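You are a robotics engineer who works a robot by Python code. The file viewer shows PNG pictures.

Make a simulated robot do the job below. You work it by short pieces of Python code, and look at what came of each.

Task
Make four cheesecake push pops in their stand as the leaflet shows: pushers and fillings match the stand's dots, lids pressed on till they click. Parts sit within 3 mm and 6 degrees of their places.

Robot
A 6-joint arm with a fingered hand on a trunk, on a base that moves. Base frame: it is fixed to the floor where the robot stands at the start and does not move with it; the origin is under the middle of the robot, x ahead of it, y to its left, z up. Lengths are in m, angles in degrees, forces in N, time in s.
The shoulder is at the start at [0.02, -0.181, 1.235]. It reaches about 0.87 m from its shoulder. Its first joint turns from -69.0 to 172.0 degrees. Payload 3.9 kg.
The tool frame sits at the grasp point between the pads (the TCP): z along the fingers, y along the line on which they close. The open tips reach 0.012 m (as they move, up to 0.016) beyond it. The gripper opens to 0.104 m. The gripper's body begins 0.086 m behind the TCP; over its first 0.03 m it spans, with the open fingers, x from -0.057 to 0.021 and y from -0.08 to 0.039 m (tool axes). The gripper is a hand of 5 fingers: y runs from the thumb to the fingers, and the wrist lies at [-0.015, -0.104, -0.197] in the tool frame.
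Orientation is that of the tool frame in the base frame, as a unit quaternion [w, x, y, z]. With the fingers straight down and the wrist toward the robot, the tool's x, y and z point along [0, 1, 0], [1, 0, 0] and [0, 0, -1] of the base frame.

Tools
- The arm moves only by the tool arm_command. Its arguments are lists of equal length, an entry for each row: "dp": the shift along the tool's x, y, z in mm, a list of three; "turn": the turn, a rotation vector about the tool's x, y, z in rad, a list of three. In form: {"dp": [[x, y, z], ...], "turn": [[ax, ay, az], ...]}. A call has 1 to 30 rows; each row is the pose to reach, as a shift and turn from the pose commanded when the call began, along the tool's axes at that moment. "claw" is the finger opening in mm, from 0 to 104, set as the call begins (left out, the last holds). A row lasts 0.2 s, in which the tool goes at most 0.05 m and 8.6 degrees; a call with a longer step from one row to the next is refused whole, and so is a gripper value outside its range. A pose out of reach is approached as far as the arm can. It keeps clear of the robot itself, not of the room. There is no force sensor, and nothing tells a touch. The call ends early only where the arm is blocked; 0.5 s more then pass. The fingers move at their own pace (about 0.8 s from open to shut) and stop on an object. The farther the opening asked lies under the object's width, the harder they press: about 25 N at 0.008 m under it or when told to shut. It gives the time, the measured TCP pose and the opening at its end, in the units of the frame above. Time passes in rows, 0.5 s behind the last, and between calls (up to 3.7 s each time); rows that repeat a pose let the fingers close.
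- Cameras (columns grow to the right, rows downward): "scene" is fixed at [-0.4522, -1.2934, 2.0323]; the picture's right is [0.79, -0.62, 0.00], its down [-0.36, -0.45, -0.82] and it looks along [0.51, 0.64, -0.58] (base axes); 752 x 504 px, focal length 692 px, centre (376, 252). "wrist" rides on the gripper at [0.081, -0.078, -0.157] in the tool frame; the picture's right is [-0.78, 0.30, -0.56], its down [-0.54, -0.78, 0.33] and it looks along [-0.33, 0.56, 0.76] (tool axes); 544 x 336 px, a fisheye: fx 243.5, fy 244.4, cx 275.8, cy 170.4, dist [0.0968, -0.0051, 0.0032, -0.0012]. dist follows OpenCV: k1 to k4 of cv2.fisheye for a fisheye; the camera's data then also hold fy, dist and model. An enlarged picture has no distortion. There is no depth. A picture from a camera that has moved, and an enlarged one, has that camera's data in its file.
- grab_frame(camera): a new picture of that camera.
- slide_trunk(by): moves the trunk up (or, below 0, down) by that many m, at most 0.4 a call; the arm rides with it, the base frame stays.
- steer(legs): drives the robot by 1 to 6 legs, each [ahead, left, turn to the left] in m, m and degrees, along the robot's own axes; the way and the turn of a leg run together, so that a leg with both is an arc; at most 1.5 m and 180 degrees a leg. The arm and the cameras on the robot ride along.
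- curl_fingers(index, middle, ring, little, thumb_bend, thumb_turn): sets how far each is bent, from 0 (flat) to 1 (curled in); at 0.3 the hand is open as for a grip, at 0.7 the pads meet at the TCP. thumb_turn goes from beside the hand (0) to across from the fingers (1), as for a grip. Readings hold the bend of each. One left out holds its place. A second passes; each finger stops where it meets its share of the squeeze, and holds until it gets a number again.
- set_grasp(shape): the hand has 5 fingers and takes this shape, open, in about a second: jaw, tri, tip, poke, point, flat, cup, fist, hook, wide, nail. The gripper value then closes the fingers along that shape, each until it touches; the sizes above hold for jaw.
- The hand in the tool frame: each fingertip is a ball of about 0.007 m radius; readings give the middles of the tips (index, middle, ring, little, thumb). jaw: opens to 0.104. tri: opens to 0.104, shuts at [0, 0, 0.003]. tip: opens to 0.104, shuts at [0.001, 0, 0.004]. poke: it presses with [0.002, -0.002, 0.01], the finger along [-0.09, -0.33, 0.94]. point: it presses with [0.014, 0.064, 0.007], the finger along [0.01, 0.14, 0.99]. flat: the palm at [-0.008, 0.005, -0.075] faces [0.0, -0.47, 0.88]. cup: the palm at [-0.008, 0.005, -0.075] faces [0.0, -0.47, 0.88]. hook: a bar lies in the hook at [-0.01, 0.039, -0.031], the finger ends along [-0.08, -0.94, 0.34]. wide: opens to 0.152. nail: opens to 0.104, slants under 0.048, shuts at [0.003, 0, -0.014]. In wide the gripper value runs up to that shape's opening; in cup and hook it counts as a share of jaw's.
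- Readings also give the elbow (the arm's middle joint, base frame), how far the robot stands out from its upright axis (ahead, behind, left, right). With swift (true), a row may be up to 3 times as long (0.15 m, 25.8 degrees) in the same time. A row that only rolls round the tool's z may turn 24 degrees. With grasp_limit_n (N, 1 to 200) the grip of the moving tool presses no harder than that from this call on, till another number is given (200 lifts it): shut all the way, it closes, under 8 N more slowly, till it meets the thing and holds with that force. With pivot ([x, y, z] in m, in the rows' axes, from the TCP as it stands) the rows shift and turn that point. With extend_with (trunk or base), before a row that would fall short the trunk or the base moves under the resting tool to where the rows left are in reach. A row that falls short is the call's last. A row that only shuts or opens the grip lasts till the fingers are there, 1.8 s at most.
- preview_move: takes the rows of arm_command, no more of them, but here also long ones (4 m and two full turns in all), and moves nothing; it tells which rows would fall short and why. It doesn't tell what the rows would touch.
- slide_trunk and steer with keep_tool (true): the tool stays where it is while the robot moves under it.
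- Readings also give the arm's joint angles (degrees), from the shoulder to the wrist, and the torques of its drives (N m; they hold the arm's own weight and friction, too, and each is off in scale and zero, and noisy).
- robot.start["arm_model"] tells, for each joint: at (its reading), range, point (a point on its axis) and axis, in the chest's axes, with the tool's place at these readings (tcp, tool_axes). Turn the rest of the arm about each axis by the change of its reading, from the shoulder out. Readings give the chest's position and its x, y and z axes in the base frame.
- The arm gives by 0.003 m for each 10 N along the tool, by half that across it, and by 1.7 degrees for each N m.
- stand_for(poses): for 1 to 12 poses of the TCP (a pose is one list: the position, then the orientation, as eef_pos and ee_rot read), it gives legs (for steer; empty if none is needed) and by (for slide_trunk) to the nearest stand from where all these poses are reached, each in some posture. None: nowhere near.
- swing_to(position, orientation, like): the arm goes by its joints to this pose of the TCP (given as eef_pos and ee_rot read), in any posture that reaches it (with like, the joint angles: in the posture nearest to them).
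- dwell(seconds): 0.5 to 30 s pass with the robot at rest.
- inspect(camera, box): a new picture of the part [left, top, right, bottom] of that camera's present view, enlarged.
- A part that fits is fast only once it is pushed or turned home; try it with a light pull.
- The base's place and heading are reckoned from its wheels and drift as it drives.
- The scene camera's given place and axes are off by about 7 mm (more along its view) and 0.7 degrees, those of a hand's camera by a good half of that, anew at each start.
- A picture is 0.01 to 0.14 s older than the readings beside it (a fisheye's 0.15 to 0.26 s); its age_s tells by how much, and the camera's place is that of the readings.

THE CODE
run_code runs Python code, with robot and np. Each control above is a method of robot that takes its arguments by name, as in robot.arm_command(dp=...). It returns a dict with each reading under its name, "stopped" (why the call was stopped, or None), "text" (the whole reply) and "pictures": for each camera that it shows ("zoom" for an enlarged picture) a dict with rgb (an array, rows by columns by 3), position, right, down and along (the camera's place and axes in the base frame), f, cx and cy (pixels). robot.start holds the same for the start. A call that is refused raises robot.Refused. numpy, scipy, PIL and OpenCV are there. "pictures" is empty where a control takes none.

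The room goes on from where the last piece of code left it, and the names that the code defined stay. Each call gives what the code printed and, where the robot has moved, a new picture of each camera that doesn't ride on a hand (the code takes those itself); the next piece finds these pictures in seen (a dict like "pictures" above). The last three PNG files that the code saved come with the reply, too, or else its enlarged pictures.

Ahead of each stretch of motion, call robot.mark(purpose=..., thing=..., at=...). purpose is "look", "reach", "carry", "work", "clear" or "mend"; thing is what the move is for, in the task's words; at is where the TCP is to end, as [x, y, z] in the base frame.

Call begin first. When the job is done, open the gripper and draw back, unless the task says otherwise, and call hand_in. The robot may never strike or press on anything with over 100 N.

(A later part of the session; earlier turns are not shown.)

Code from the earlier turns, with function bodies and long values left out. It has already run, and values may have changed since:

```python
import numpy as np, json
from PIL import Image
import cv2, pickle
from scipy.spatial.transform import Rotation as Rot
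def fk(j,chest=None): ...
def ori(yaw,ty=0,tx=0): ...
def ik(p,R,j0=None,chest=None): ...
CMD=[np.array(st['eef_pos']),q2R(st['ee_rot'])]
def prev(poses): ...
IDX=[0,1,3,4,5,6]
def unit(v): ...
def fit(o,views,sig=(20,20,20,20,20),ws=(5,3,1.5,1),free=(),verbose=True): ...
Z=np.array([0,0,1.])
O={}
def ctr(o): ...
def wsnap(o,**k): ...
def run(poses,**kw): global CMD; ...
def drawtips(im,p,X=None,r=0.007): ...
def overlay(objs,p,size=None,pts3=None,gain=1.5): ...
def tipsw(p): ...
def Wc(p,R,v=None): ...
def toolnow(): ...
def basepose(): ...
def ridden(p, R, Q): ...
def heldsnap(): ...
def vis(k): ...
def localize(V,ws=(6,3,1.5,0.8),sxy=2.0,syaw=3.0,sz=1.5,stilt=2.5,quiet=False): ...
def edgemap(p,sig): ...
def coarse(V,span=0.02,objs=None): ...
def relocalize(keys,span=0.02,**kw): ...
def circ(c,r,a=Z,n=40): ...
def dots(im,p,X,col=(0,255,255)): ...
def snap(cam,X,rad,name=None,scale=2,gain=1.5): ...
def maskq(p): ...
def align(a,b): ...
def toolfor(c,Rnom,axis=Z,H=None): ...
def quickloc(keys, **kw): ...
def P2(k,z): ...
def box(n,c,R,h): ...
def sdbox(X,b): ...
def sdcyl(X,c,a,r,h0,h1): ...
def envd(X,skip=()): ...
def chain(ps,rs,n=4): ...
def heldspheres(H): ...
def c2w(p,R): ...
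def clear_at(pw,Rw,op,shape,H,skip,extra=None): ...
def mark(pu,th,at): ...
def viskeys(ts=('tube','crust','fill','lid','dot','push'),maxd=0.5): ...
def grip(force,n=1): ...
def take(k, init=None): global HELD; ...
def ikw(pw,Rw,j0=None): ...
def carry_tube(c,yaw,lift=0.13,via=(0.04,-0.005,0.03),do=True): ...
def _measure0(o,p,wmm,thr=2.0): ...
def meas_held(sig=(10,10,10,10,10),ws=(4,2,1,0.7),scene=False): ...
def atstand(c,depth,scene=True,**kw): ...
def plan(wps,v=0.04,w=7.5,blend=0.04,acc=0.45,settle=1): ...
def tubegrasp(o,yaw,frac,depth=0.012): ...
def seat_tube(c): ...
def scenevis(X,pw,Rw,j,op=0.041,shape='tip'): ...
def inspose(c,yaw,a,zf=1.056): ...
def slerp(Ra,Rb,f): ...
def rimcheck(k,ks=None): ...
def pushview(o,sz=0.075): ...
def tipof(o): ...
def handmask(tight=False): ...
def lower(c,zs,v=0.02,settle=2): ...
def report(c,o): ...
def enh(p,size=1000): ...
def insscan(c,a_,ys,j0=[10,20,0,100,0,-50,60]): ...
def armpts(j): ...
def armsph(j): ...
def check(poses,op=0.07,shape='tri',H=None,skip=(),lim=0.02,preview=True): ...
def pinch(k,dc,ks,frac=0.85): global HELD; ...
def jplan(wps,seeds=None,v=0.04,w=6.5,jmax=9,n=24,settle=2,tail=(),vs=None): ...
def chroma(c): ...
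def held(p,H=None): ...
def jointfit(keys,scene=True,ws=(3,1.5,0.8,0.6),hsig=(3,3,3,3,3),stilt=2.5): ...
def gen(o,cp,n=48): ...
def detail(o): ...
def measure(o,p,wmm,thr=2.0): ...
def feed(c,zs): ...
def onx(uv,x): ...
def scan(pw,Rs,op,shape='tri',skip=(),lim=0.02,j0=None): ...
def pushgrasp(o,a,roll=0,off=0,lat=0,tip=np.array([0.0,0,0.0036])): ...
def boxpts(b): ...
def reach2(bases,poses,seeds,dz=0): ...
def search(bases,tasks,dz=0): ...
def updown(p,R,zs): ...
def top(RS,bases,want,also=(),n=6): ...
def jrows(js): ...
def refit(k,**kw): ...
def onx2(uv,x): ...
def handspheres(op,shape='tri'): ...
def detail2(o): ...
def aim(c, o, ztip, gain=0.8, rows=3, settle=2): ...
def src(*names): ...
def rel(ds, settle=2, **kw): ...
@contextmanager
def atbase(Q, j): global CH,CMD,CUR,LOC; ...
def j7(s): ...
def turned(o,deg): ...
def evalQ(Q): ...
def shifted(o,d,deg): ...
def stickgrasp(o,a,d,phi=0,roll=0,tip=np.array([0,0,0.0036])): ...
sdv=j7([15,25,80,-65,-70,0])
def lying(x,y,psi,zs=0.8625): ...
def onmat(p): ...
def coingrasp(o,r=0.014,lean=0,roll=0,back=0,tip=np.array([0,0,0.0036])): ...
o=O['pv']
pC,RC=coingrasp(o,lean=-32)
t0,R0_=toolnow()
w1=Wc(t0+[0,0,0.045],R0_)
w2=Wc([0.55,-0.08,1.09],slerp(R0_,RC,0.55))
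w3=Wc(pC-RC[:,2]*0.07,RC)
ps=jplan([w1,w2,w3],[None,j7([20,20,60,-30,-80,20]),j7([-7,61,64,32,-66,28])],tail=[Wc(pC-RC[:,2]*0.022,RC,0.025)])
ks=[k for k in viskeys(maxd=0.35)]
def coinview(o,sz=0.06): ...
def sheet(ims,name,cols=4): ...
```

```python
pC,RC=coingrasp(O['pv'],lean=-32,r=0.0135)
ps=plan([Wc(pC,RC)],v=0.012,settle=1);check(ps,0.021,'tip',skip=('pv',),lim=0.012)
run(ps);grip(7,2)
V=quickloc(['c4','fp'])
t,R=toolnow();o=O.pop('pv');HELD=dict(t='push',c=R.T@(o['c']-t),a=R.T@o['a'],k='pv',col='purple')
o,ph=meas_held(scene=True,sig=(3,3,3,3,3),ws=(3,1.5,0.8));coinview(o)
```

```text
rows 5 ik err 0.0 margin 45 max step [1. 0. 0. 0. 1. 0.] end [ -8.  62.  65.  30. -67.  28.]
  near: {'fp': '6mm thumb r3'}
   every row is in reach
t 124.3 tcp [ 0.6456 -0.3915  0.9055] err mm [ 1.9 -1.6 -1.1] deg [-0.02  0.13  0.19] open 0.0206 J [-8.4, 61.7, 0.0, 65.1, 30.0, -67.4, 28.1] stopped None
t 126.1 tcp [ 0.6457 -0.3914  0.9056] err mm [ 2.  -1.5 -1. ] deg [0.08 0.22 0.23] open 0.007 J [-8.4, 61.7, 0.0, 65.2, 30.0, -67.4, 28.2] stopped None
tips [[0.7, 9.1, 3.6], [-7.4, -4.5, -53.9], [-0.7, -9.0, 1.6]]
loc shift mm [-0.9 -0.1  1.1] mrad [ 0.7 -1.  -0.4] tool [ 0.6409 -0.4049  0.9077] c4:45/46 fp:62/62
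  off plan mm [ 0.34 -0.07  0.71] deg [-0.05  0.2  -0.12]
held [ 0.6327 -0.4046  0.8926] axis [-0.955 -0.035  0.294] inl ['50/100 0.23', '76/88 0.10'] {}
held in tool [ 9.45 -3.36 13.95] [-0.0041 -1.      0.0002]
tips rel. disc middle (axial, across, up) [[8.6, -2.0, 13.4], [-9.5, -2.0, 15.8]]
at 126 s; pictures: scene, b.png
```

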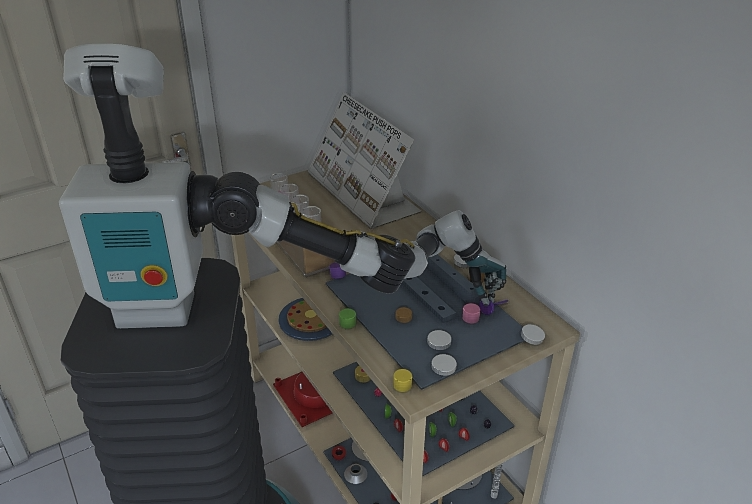

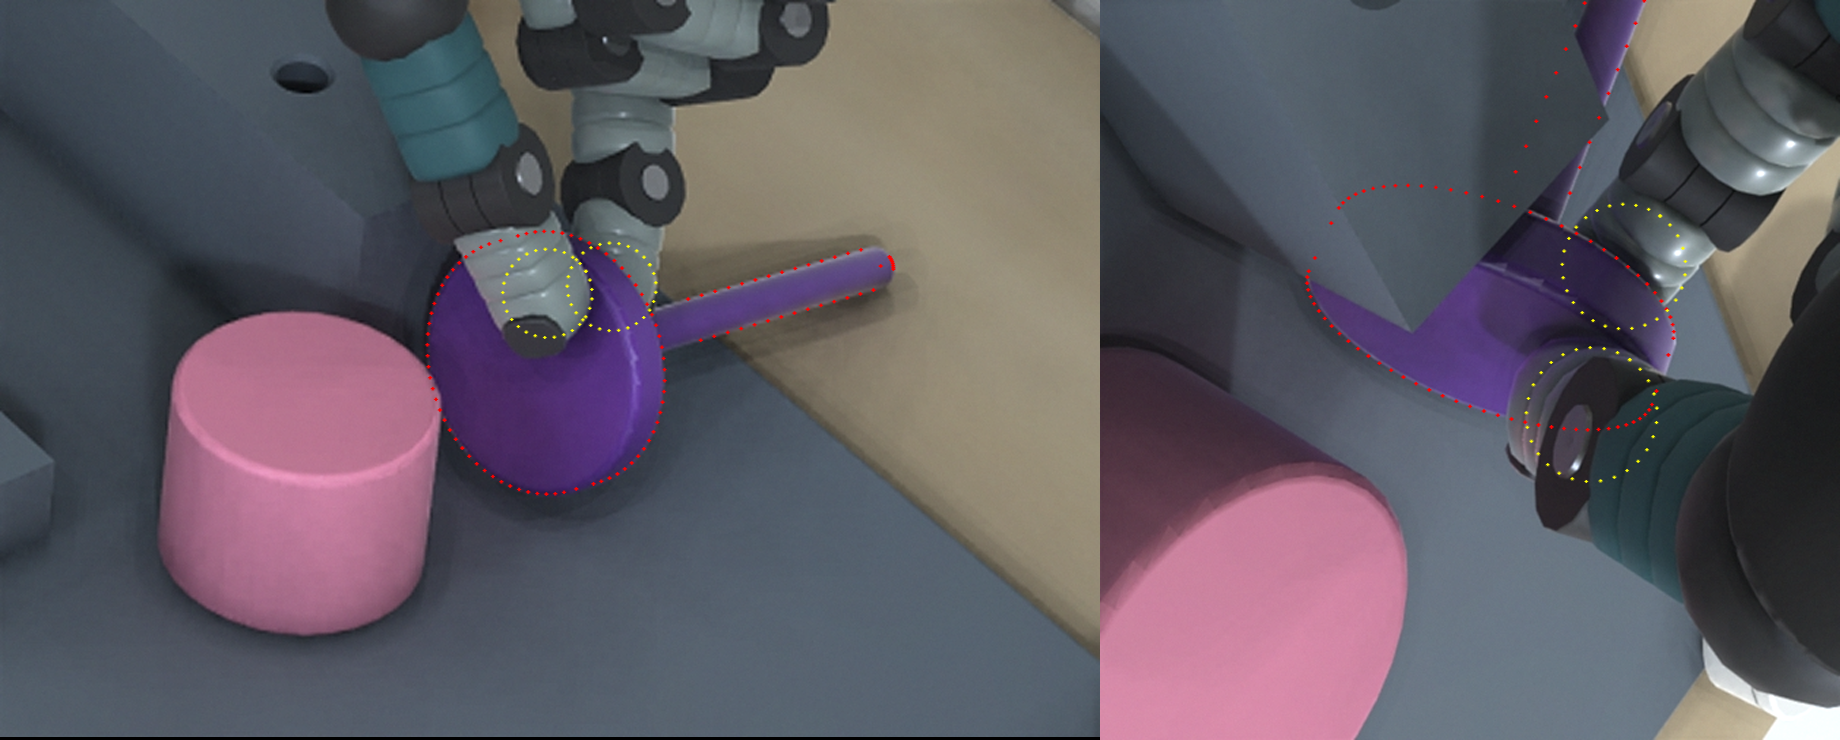

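```python
def toolput(n,Rnom,H=None):
    H=H or HELD;R=align(Rnom@H['a'],n['a'])@Rnom;return n['c']-R@H['c'],R
nL=lying(0.543,-0.036,85)
for ln in(-30,-15,0,15):
    p,R=toolput(nL,coingrasp(nL,lean=ln)[1]);j,e=ikw(p,R,j7([20,39,76,54,-80,-45]));c=clear_at(p,R,0.022,'tip',HELD,('table',),armsph(j))
    print(ln,np.round(j[IDX]),round(e),{k:'%.0f %s'%(v[0]*1e3,v[1]) for k,v in c.items() if v[0]<0.03},scenevis([nL['c'],tipof(nL)],p,R,j,0.01))
pL,RL=toolput(nL,coingrasp(nL,lean=-10)[1])
t0,R0_=toolnow();s_=-(R0_@HELD['a'])
Rl=Rot.from_rotvec(s_*np.radians(-8)).as_matrix()@R0_
wps=[Wc(t0+[0,-0.003,0.015],R0_,0.012),Wc(t0+[0,-0.003,0.055],Rl,0.025),Wc(t0+[-0.01,0.06,0.085],slerp(Rl,RL,0.15)),Wc(pL+[0.01,-0.05,0.075],slerp(Rl,RL,0.9)),Wc(pL+[0,0,0.035],RL,0.03),Wc(pL+[0,0,0.006],RL,0.018)]
ps=plan(wps,v=0.035,w=7,settle=2);check(ps,0.008,'tip',H=HELD,lim=0.03,skip=('mat',))
```

```text
-30 [  4.  32.  96.  22. -63. -38.] 0 {'mat': '30 thumb', 'lowbar': '23 thumb', 'stand': '23 palm', 'c3': '26 index'} [4. 3.]
-15 [ 11.  36.  89.  38. -72. -38.] 0 {'mat': '28 thumb', 'lowbar': '21 thumb', 'c3': '23 index'} [ -1. -30.]
0 [ 21.  38.  75.  51. -79. -40.] 0 {'mat': '27 thumb', 'lowbar': '18 thumb', 'c3': '20 index'} [-22. -47.]
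15 [ 35.  36.  51.  57. -86. -46.] 0 {'mat': '24 thumb', 'lowbar': '16 thumb', 'c3': '16 index'} [  9. -24.]
rows 21 ik err 7.6 margin 36 max step [12. 11.  7. 11.  8. 13.] end [ 14.  37.  86.  43. -75. -37.]
  near: {'table': '3mm held r0', 'lowbar': '27mm thumb r18', 'highbar': '8mm held r0', 'c3': '27mm held r18', 'fp': '13mm thumb r0'}
   would fall short: row 6, 7, 8, 9, 10, 11 (row 6: the arm can't take that pose from this posture; short by 0.024 m and 5.0 degrees; another posture of the arm reaches the last pose; with extend_with the robot looks for a place from which the rows are in reach)
at 126 s; pictures: scene
```

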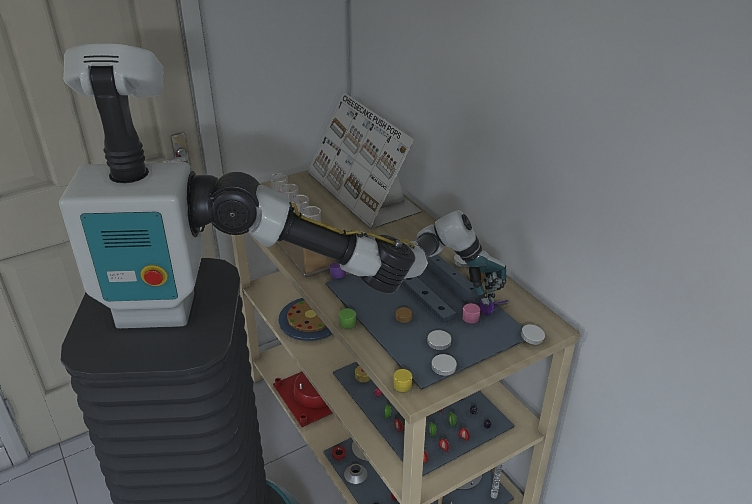

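```python
pL,RL=toolput(nL,coingrasp(nL,lean=-24)[1])
Rl=Rot.from_rotvec(s_*np.radians(-10)).as_matrix()@R0_
wps=[Wc(t0+[0.001,-0.003,0.018],R0_,0.014),Wc(t0+[0.008,0.0,0.062],Rl,0.028),Wc([0.63,-0.22,0.99],slerp(Rl,RL,0.45)),Wc(pL+[0.003,-0.01,0.06],RL)]
for w in wps: 
    jn=np.array(CUR['joint angles'],float);print(np.round(ik(w[0]+fk(jn)[0]-CMD[0],w[1],jn)[0][IDX]))
ps=jplan(wps,v=0.035,w=7,tail=[Wc(pL+[0,0,0.03],RL,0.028),Wc(pL+[0,0,0.006],RL,0.016)]);check(ps,0.008,'tip',H=HELD,lim=0.03,skip=('mat',));check(ps[4:],0.008,'tip',H=HELD,lim=0.03,skip=('mat','table'),preview=False)
```

```text
[-13.  66.  68.  35. -68.  31.]
[ -9.  66.  72.  26. -77.  27.]
[ -3.  60.  93.  27. -76.   6.]
[  6.  42. 102.  35. -72. -32.]
rows 21 ik err 0.0 margin 38 max step [3. 4. 4. 5. 5. 6.] end [  7.  35.  95.  29. -68. -37.]
  near: {'table': '3mm held r0', 'lowbar': '29mm thumb r18', 'highbar': '9mm held r0', 'c3': '27mm held r18', 'fp': '13mm thumb r0'}
   every row is in reach
rows 17 ik err 0.0 margin 38 max step [ 1.  4. 11.  4.  9.  6.] end [  7.  35.  95.  29. -68. -37.]
  near: {'lowbar': '29mm thumb r14', 'highbar': '-0mm held r0', 'c3': '27mm held r14', 'fp': '22mm held r0'}
at 126 s; pictures: scene
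```

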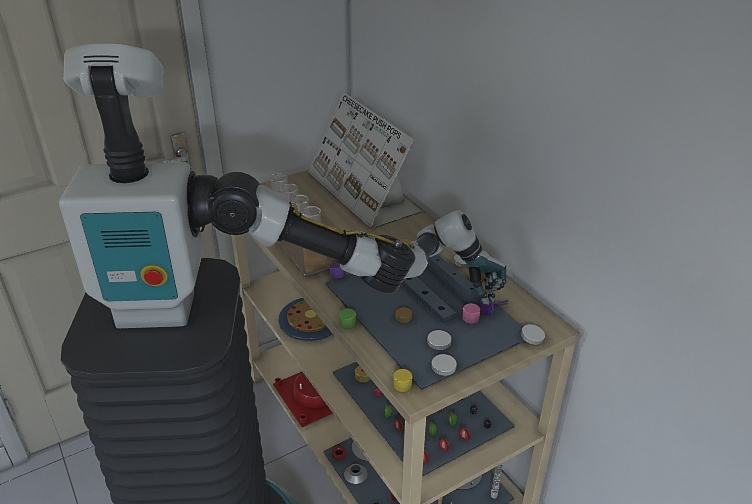

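```python
mark('carry','purple pusher',pL)
run(ps)
ks=[k for k in viskeys(maxd=0.35)];print(ks)
V=relocalize(ks,span=0.006)
o,ph=meas_held(scene=True,sig=(3,3,3,30,30),ws=(4,2,1,0.7));coinview(o,0.08)
print('disc low point',o['c'][2]-0.0206*np.sqrt(1-o['a'][2]**2)-0.0076*o['a'][2]-0.8625,'tip',tipof(o)[2]-0.003-0.8625)
```

```text
t 131.0 tcp [ 0.5449 -0.0179  0.9037] err mm [ 1.9 -1.7 -1. ] deg [0.05 0.31 0.18] open 0.007 J [6.5, 34.5, 0.0, 94.4, 29.6, -67.4, -37.5] stopped None
['c2', 'c3', 'fv']
coarse [-0.001 -0.002  0.   ]
loc shift mm [0.2 1.4 2. ] mrad [-0.1 -1.8  1.9] tool [ 0.5459 -0.0291  0.9062] c2:53/54 c3:10/17 fv:62/62
held [ 0.5441 -0.0354  0.8891] axis [-0.091 -0.969  0.229] inl ['78/100 0.05', '61/88 0.09'] {}
held in tool [ 8.51 -2.77 15.93] [-0.0066 -0.9997 -0.0241]
tips rel. disc middle (axial, across, up) [[7.7, -2.1, 14.7], [-10.4, -2.6, 16.7]]
disc low point 0.004798331438097603 tip 0.0017858319225738661
at 131 s; pictures: scene, b.png
```

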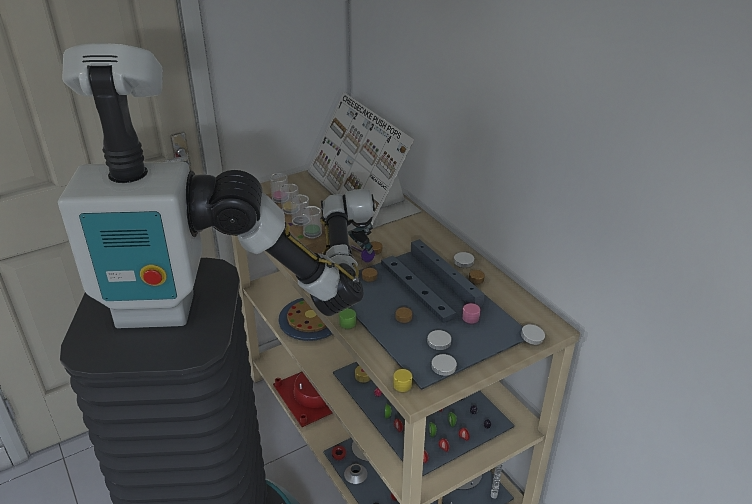

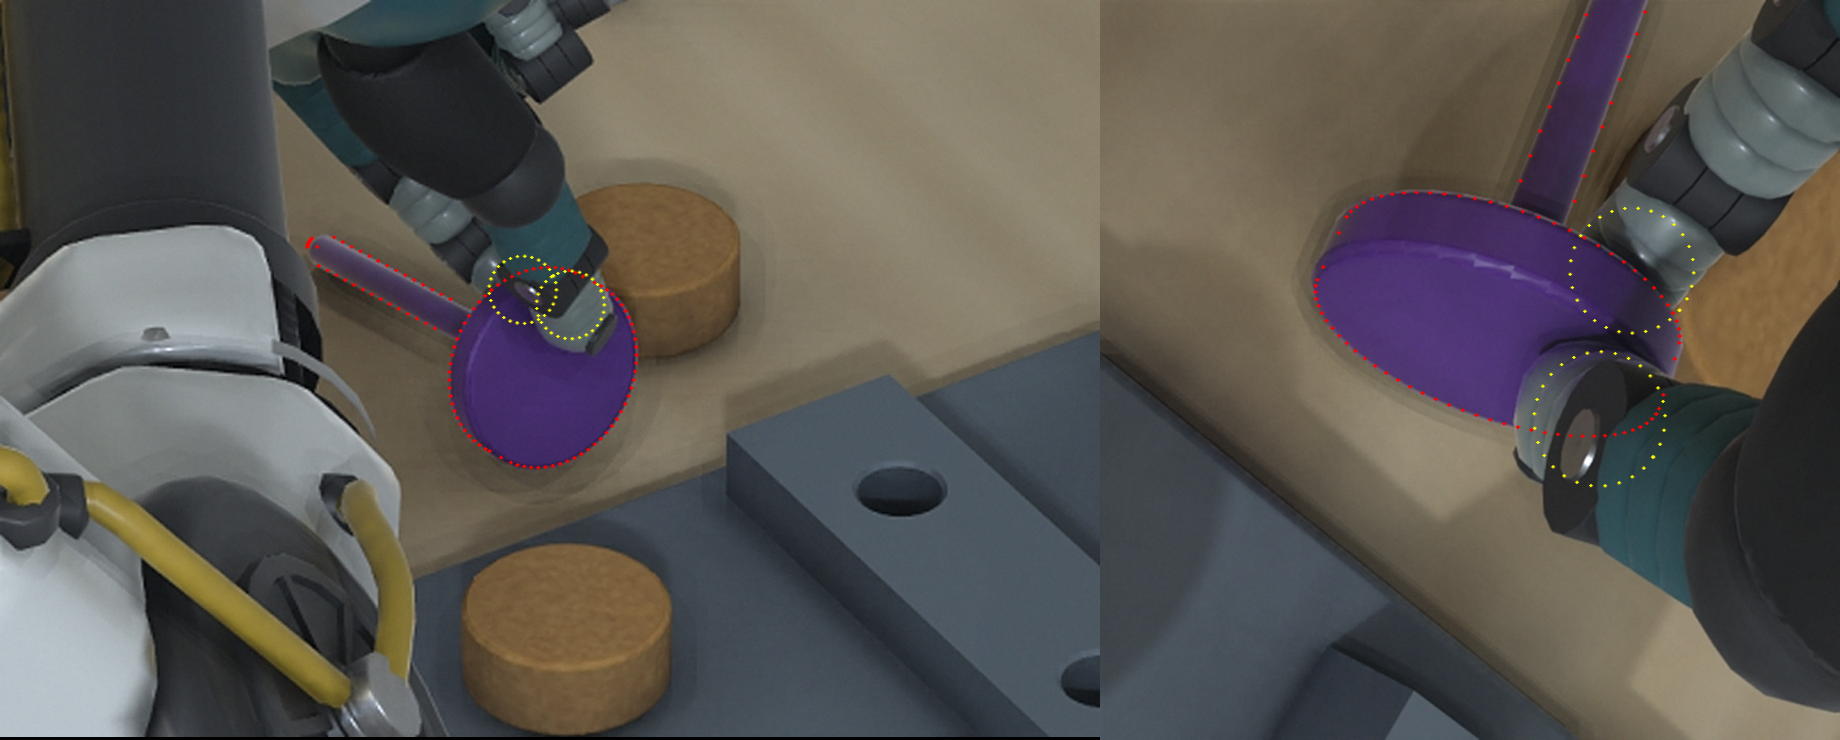

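```python
psi=np.degrees(np.arctan2(-o['a'][1],-o['a'][0]));nL=lying(o['c'][0],o['c'][1],psi)
pL,RL=toolput(nL,toolnow()[1]);run([Wc(*toolput(dict(nL,c=nL['c']+[0,0,0.002]),RL)),Wc(pL,RL),Wc(pL,RL)])
O['pv']=nL;HELD=None
pR,RR_=pushgrasp(nL,58);scan(None,{'rim':(pR,RR_)},0.054,'tip',('pv',),0.025,j7([-3,34,94,8,-57,70]))
wps=[Wc(pL-RL[:,2]*0.012+[0,0,0.008],RL,0.015),Wc(pR+[0,0.003,0.042],slerp(RL,RR_,0.35)),Wc(pR+[0,0,0.04],slerp(RL,RR_,0.8)),Wc(pR-RR_[:,2]*0.026,RR_)]
ps=[tuple(CMD)]*2+plan(wps,v=0.03,w=8.2,settle=2);check(ps,0.054,'tip',lim=0.02)
```

```text
t 131.8 tcp [ 0.545  -0.0181  0.8985] err mm [ 2.  -1.5 -1.5] deg [-0.15  0.29  0.21] open 0.007 J [5.5, 34.8, 0.0, 94.3, 30.3, -65.3, -37.3] stopped None
rim [ -2  30  93   2 -59  76] 0 {'table': '13 thumb', 'lowbar': '14 curled', 'c3': '14 index'}
rows 19 ik err 0.0 margin 44 max step [1. 1. 2. 3. 2. 9.] end [ -4.  34.  98.   5. -62.  78.]
  near: {'lowbar': '19mm thumb r0', 'pv': '5mm index r0'}
   every row is in reach
at 132 s; pictures: scene
```

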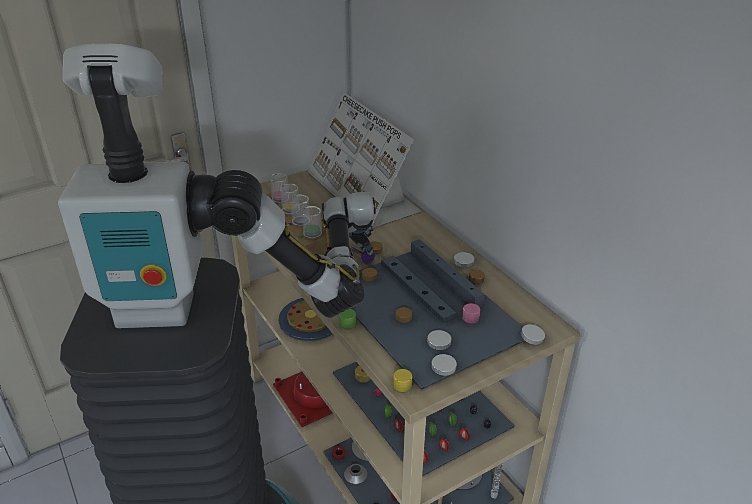

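```python
mark('reach','purple pusher',pR)
run(ps[1:],claw=54)
ks=[k for k in viskeys(maxd=0.35) if k!='pv'];print(ks)
V=relocalize(ks,span=0.006)
pw=wsnap(O['pv']);ps_=snap('scene',ctr(O['pv']),0.07)
o_=fit(O['pv'],[pw,ps_],sig=(8,8,1,60,60),ws=(8,4,2,1,0.7));print(np.round((o_['c']-O['pv']['c'])*1e3,1))
sheet([overlay([o_],ps_,1100),overlay([o_],pw,740)],'b.png',2)
```

```text
t 136.6 tcp [ 0.5413 -0.0315  0.9093] err mm [ 0.6 -2.5 -0.5] deg [ 0.01 -0.05  0.2 ] open 0.0536 J [-4.0, 34.4, 0.0, 98.6, 5.0, -62.3, 78.0] stopped None
['c2', 'c3']
coarse [0.    0.001 0.   ]
loc shift mm [-0.6 -1.3  0.2] mrad [ 0.2 -0.3  4.9] tool [ 0.543  -0.0419  0.9104] c2:38/38 c3:52/54
pv [ 0.5317 -0.0349  0.8844] axis [-0.201 -0.958  0.203] inl ['97/104 0.10', '68/86 0.11'] {}
[-12.3   0.5   0.2]
at 137 s; pictures: scene, b.png
```

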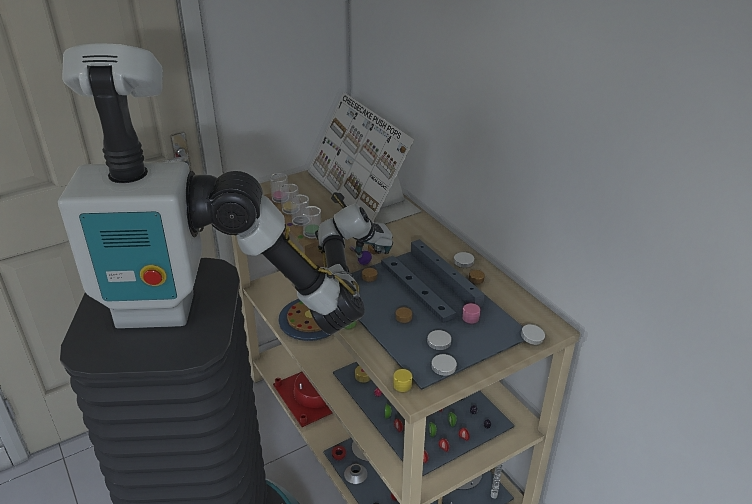

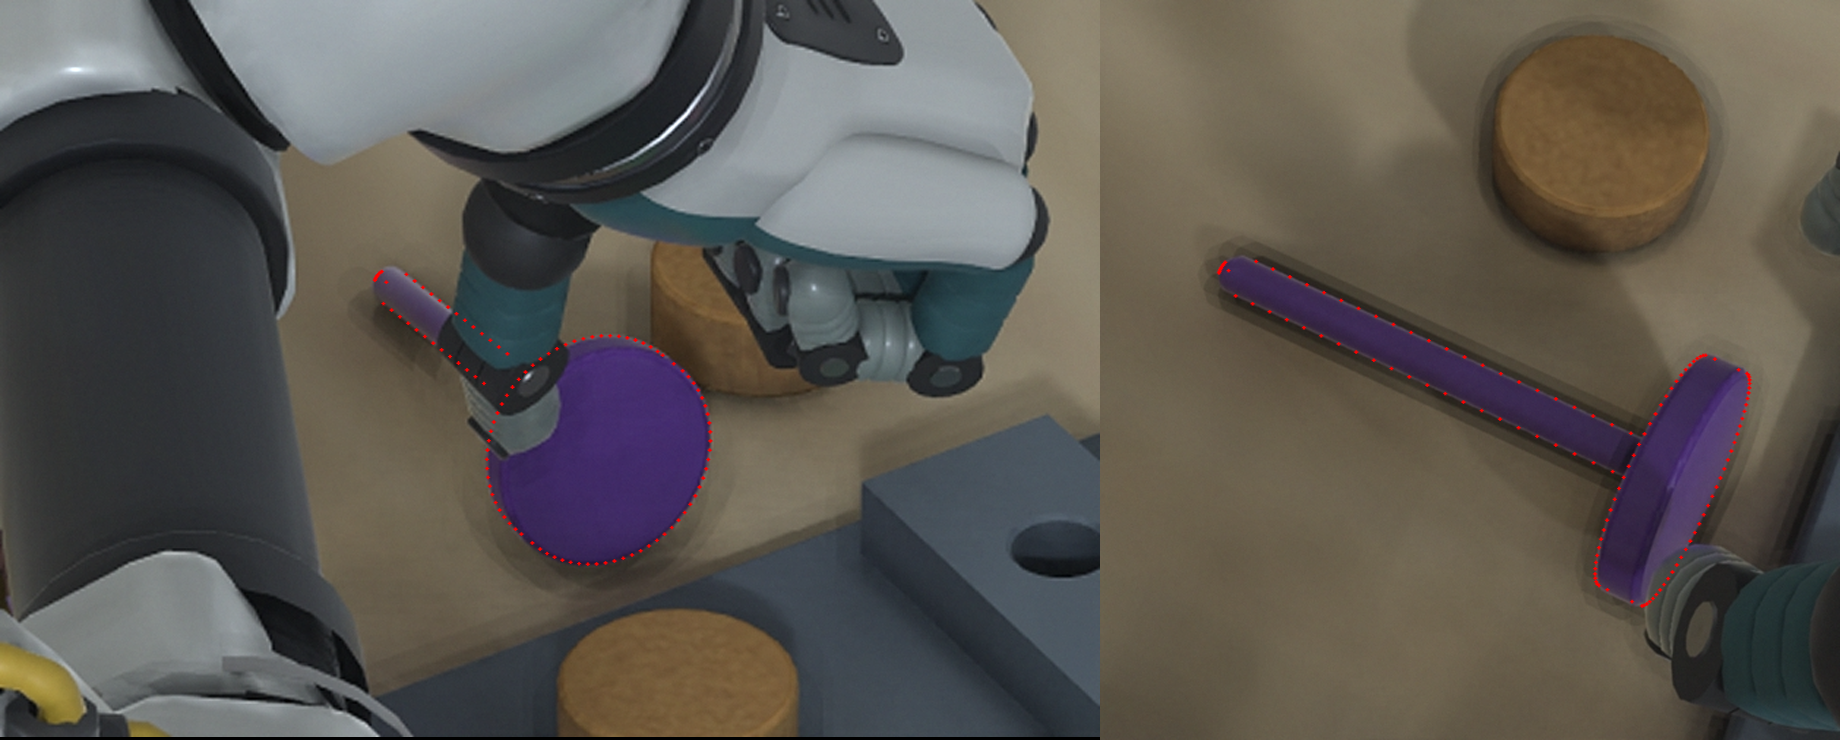

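```python
O['pv']=o_
V=quickloc(ks)
pw=wsnap(O['pv']);ps_=snap('scene',ctr(O['pv']),0.07)
o_=fit(O['pv'],[pw,ps_],sig=(8,8,1,60,60),ws=(8,4,2,1,0.7));print(np.round((o_['c']-O['pv']['c'])*1e3,1));O['pv']=o_
pR,RR_=pushgrasp(O['pv'],58)
ps=plan([Wc(pR-RR_[:,2]*0.02,RR_),Wc(pR,RR_)],v=0.012,blend=0.008,settle=2);check(ps,0.054,'tip',lim=0.02)
```

```text
loc shift mm [-0.4 -1.   0.3] mrad [-0.5  0.5  3.7] tool [ 0.5431 -0.0418  0.9104] c2:38/38 c3:53/54
  off plan mm [0.03 0.05 0.06] deg [-0.04  0.04 -0.07]
pv [ 0.5318 -0.0348  0.8844] axis [-0.201 -0.958  0.203] inl ['97/104 0.13', '70/86 0.12'] {}
[ 0.   0.1 -0. ]
rows 6 ik err 0.0 margin 45 max step [1. 3. 2. 4. 2. 3.] end [ -2.  27.  95.  -4. -64.  82.]
  near: {'table': '13mm thumb r3', 'lowbar': '18mm curled r3', 'fv': '19mm thumb r3', 'pv': '6mm thumb r3'}
   every row is in reach
at 137 s; pictures: scene, 732_zoom.png, 733_zoom.png, 734_zoom.png
```

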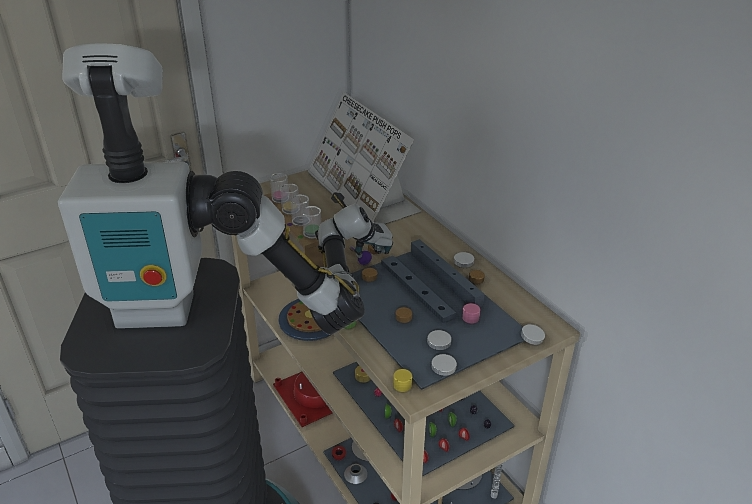

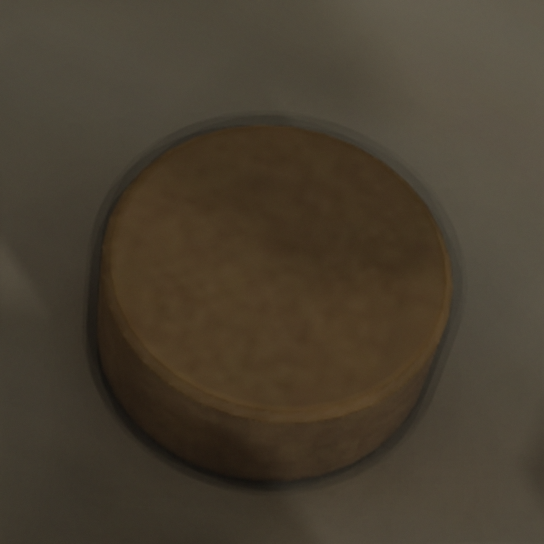

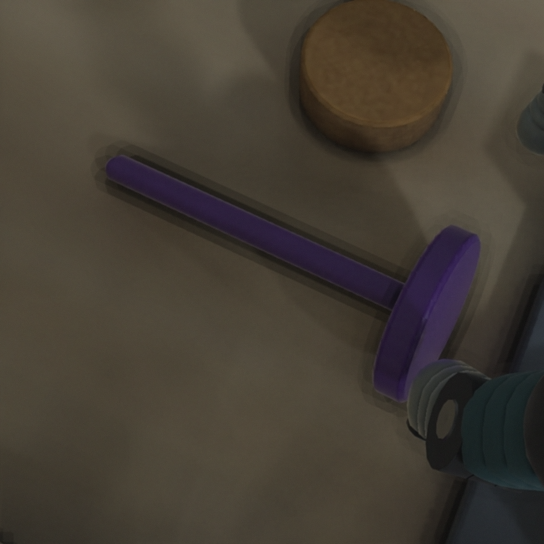

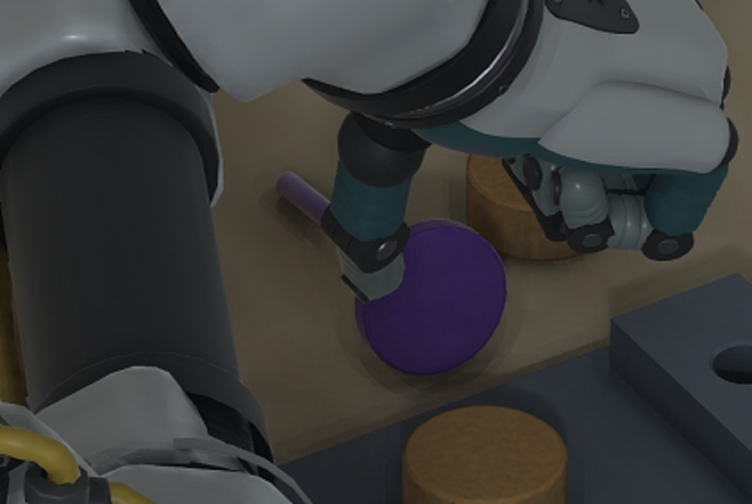

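```python
run(ps)
ks=[k for k in viskeys(maxd=0.35) if k!='pv'];V=quickloc(ks)
pw=wsnap(O['pv']);ps_=snap('scene',ctr(O['pv']),0.07)
o_=fit(O['pv'],[pw,ps_],sig=(3,3,1,20,20),ws=(4,2,1,0.7));print(np.round((o_['c']-O['pv']['c'])*1e3,1));O['pv']=o_
V,dc=rimcheck('pv',ks+['pv']);print(dc)
```

```text
t 137.9 tcp [ 0.5306 -0.0204  0.8849] err mm [ 0.8 -0.8 -1.4] deg [ 0.13 -0.    0.04] open 0.0536 J [-1.5, 27.1, 0.0, 94.8, -3.8, -64.0, 82.2] stopped None
loc shift mm [-0.9 -1.9  0.8] mrad [-0.1 -0.4 -2.1] tool [ 0.5328 -0.0324  0.8872] c2:17/18 c3:53/53
  off plan mm [ 0.52 -0.02  0.26] deg [ 0.04  0.03 -0.13]
pv [ 0.5318 -0.0349  0.8842] axis [-0.2   -0.959  0.202] inl ['104/104 0.11', '49/86 0.22'] {}
[ 0.  -0.1 -0.1]
loc shift mm [-0.9 -2.   0.7] mrad [ 0.3 -0.5 -2.3] tool [ 0.5328 -0.0324  0.8871] c2:17/18 c3:52/53 pv:100/104
  off plan mm [ 0.01 -0.05 -0.12] deg [ 0.02 -0.01 -0.01]
tips rel. disc middle (axial, across, up) mm [[-0.1, 34.9, -0.5], [-1.2, -34.3, 1.0]]
[-0.0002  0.0006 -0.0004]
at 138 s; pictures: scene, b.png
```

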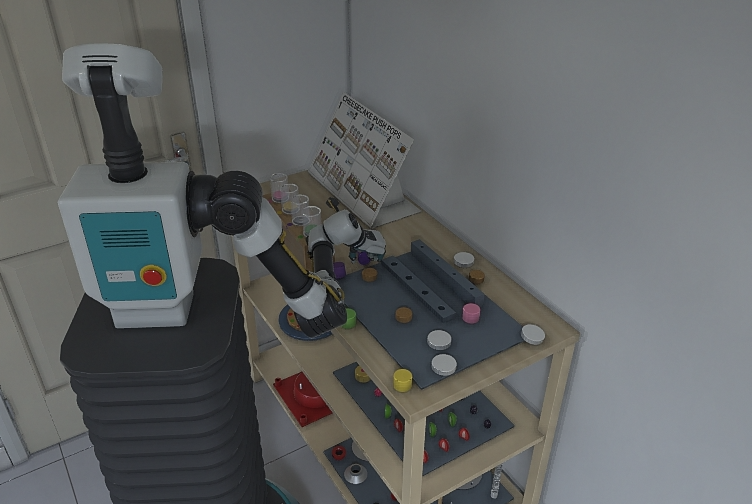

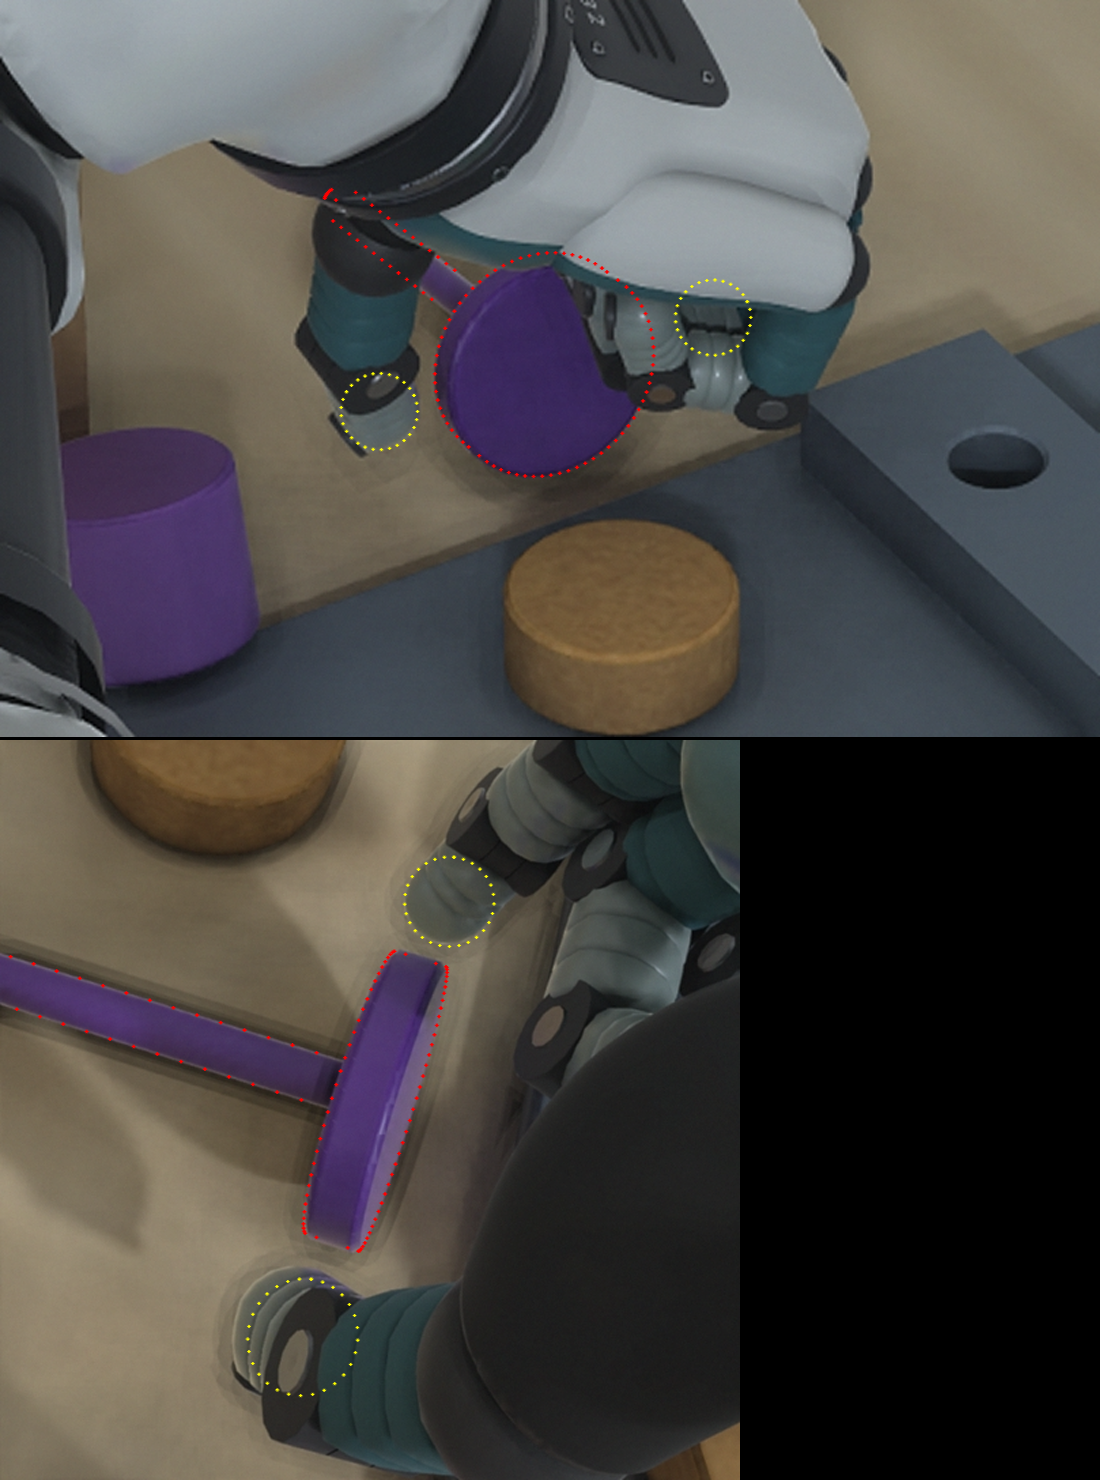

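```python
grip(6,2)
V=quickloc(ks)
t,R=toolnow();o=O.pop('pv');HELD=dict(t='push',c=R.T@(o['c']-t),a=R.T@o['a'],k='pv',col='purple')
o,ph=meas_held(scene=True,sig=(3,3,3,30,30),ws=(3,1.5,0.8));pushview(o)
```

```text
t 139.7 tcp [ 0.5303 -0.0206  0.8849] err mm [ 0.5 -1.  -1.4] deg [0.06 0.09 0.06] open 0.0365 J [-1.6, 27.1, 0.0, 94.9, -3.7, -64.0, 82.2] stopped None
tips [[0.1, 24.0, 3.1], [-8.8, -3.4, -53.6], [-0.3, -26.9, 3.1]]
loc shift mm [-0.   0.3  0.7] mrad [ 0.1 -0.3 -0.5] tool [ 0.5325 -0.0324  0.8871] c2:18/19 c3:54/54
  off plan mm [-0.26  0.09  0.02] deg [-0.01  0.04 -0.03]
held [ 0.5319 -0.035   0.8841] axis [-0.194 -0.96   0.203] inl ['80/104 0.10', '27/86 0.17'] {}
held in tool [-3.54 -0.07  1.88] [-0.8478  0.0099 -0.5302]
tips rel. disc (axial, across, other) [[-0.3, 24.1, -0.9], [-0.1, -26.8, -0.7]] a angle 58.0
at 140 s; pictures: scene, b.png
```

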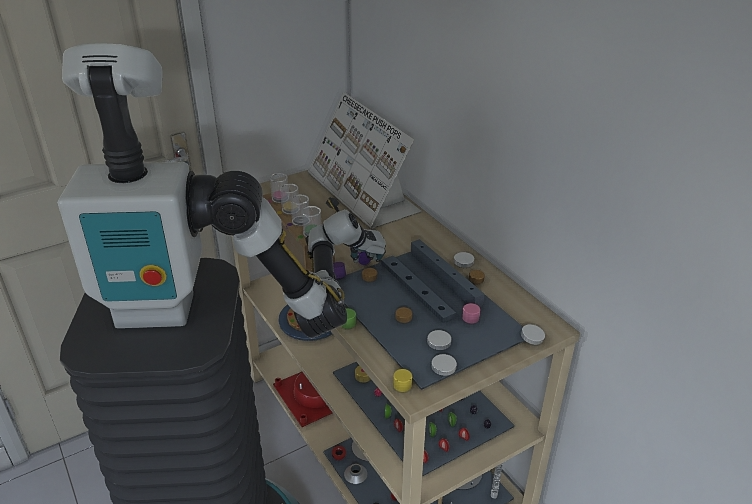

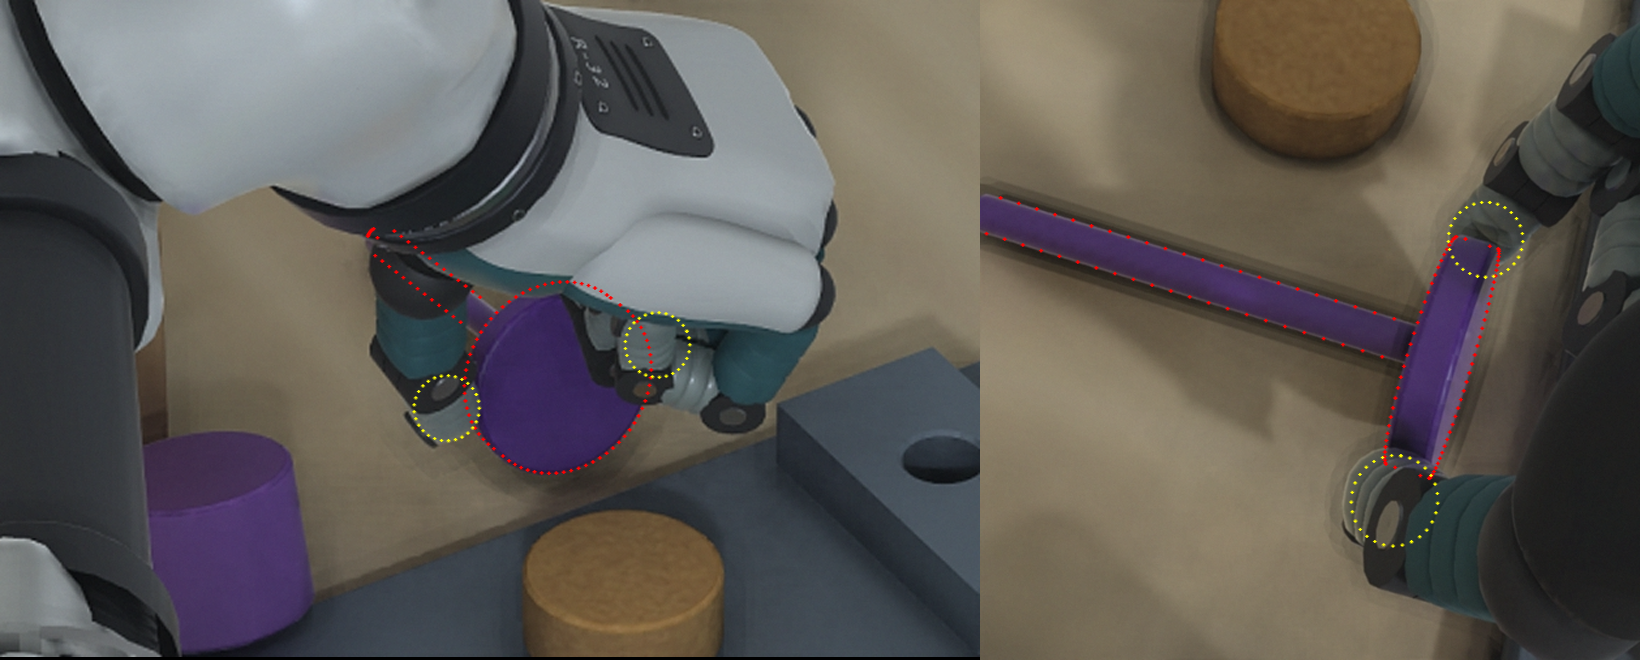

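```python
tc_=O['Tpurple']['c'];t0,R0_=toolnow()
pI,RI=toolfor(tc_+[0,0,0.0952+0.014],ori(18,-58))
wps=[Wc(t0+[0,0,0.03],R0_,0.02),Wc(t0+[0.0,0.0,0.13],slerp(R0_,RI,0.18)),Wc([0.50,0.05,1.135],slerp(R0_,RI,0.62)),Wc(pI+[0.004,-0.004,0.008],RI)]
jn=np.array(CUR['joint angles'],float)
for w in wps: jn_,e=ik(w[0]+fk(jn)[0]-CMD[0],w[1],jn);print(np.round(jn_[IDX]),round(e))
ps=jplan(wps,v=0.04,w=7,tail=[Wc(pI,RI,0.015)]);check(ps,0.04,'tip',H=HELD,lim=0.04);print(prev(ps[:30]))
```

```text
[ -2.  30. 100.  -1. -69.  83.] 0
[ 10.  30. 108.  -3. -94.  64.] 0
[  40.    2.   86.  -49. -105.   16.] 0
[  46.  -14.   64.  -78. -100.    3.] 0
rows 19 ik err 0.0 margin 8 max step [6. 6. 5. 9. 9. 9.] end [  45.  -15.   63.  -78. -100.    5.]
  near: {'table': '5mm held r0', 'mat': '33mm held r0', 'lowbar': '22mm curled r0', 'stand': '38mm thumb r2', 'c2': '25mm curled r0', 'c3': '27mm index r0', 'fv': '26mm thumb r0', 'Tpurple': '14mm held r16', 'Tgreen': '31mm cam r0'}
   every row is in reach
every row is in reach
fingertips at the last pose, as now bent (base frame): [[0.449, 0.147, 1.143], [0.407, 0.179, 1.181], [0.404, 0.176, 1.199], [0.404, 0.175, 1.211], [0.4, 0.13, 1.143]]
at 140 s; pictures: scene
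```

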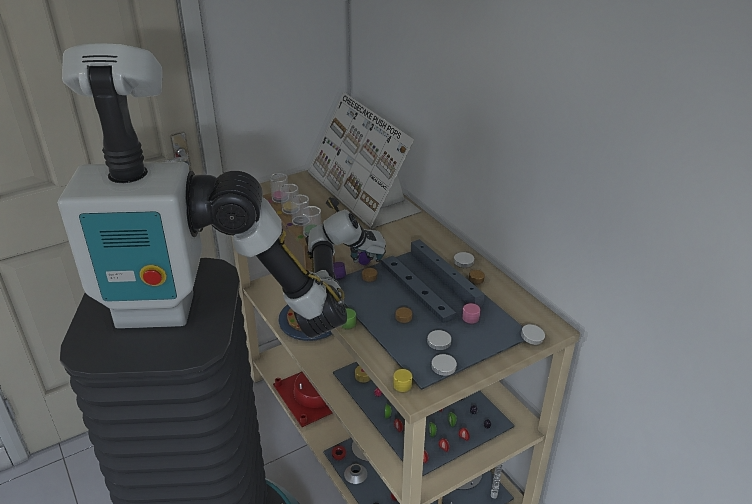

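```python
mark('carry','purple pusher',toolfor(tc_+[0,0,0.017],RI)[0])
run(ps)
ks=viskeys(maxd=0.42);print(ks)
V=relocalize(ks,span=0.006)
o,ph=meas_held(scene=True,sig=(3,3,3,60,60),ws=(6,3,1.5,0.8))
o,V=jointfit(ks,hsig=(2,)*5,ws=(2,1,0.6));report('purple',o)
ps_=snap('scene',ctr(o),0.07);sheet([overlay([o],ps_,1100),overlay([o],heldsnap(),740)],'b.png',2)
```

```text
t 143.8 tcp [0.4245 0.142  1.1442] err mm [ 0.9 -0.4 -1.9] deg [-0.05  0.12  0.13] open 0.0374 J [45.1, -14.9, 0.0, 63.3, -78.1, -99.4, 4.3] stopped None
['dyellow', 'dpurple', 'dgreen', 'Tyellow', 'Tpurple', 'Tgreen']
coarse [0.001 0.001 0.   ]
loc shift mm [1.5 1.4 1. ] mrad [-1.6 -0.1 -5.3] tool [0.4288 0.1312 1.1457] dyellow:24/24 dpurple:24/24 dgreen:24/24 Tyellow:69/80 Tpurple:96/96 Tgreen:78/80
held [0.43   0.1258 1.1474] axis [-0.002  0.003  1.   ] inl ['81/104 0.07', '90/100 0.18'] {}
held in tool [-4.35 -0.54  3.77] [-0.847   0.0043 -0.5315]
  off plan mm [-0.13  0.1   0.12] deg [-0.01 -0.02  0.05]
joint: tool [0.4288 0.1313 1.1458] dyellow:24/24(0.08) dpurple:24/24(0.02) dgreen:24/24(0.11) Tyellow:69/80(0.08) Tpurple:95/96(0.06) Tgreen:77/80(0.04) held:80/80(0.06) held:82/90(0.16)
  held in tool [-4.3  -0.43  3.94] [-0.847   0.0045 -0.5315] world axis [-0.0017  0.003   1.    ]
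tip - tube [ 0.59 -2.28 12.46] face [  0.43  -2.   107.66]
at 144 s; pictures: scene, b.png
```

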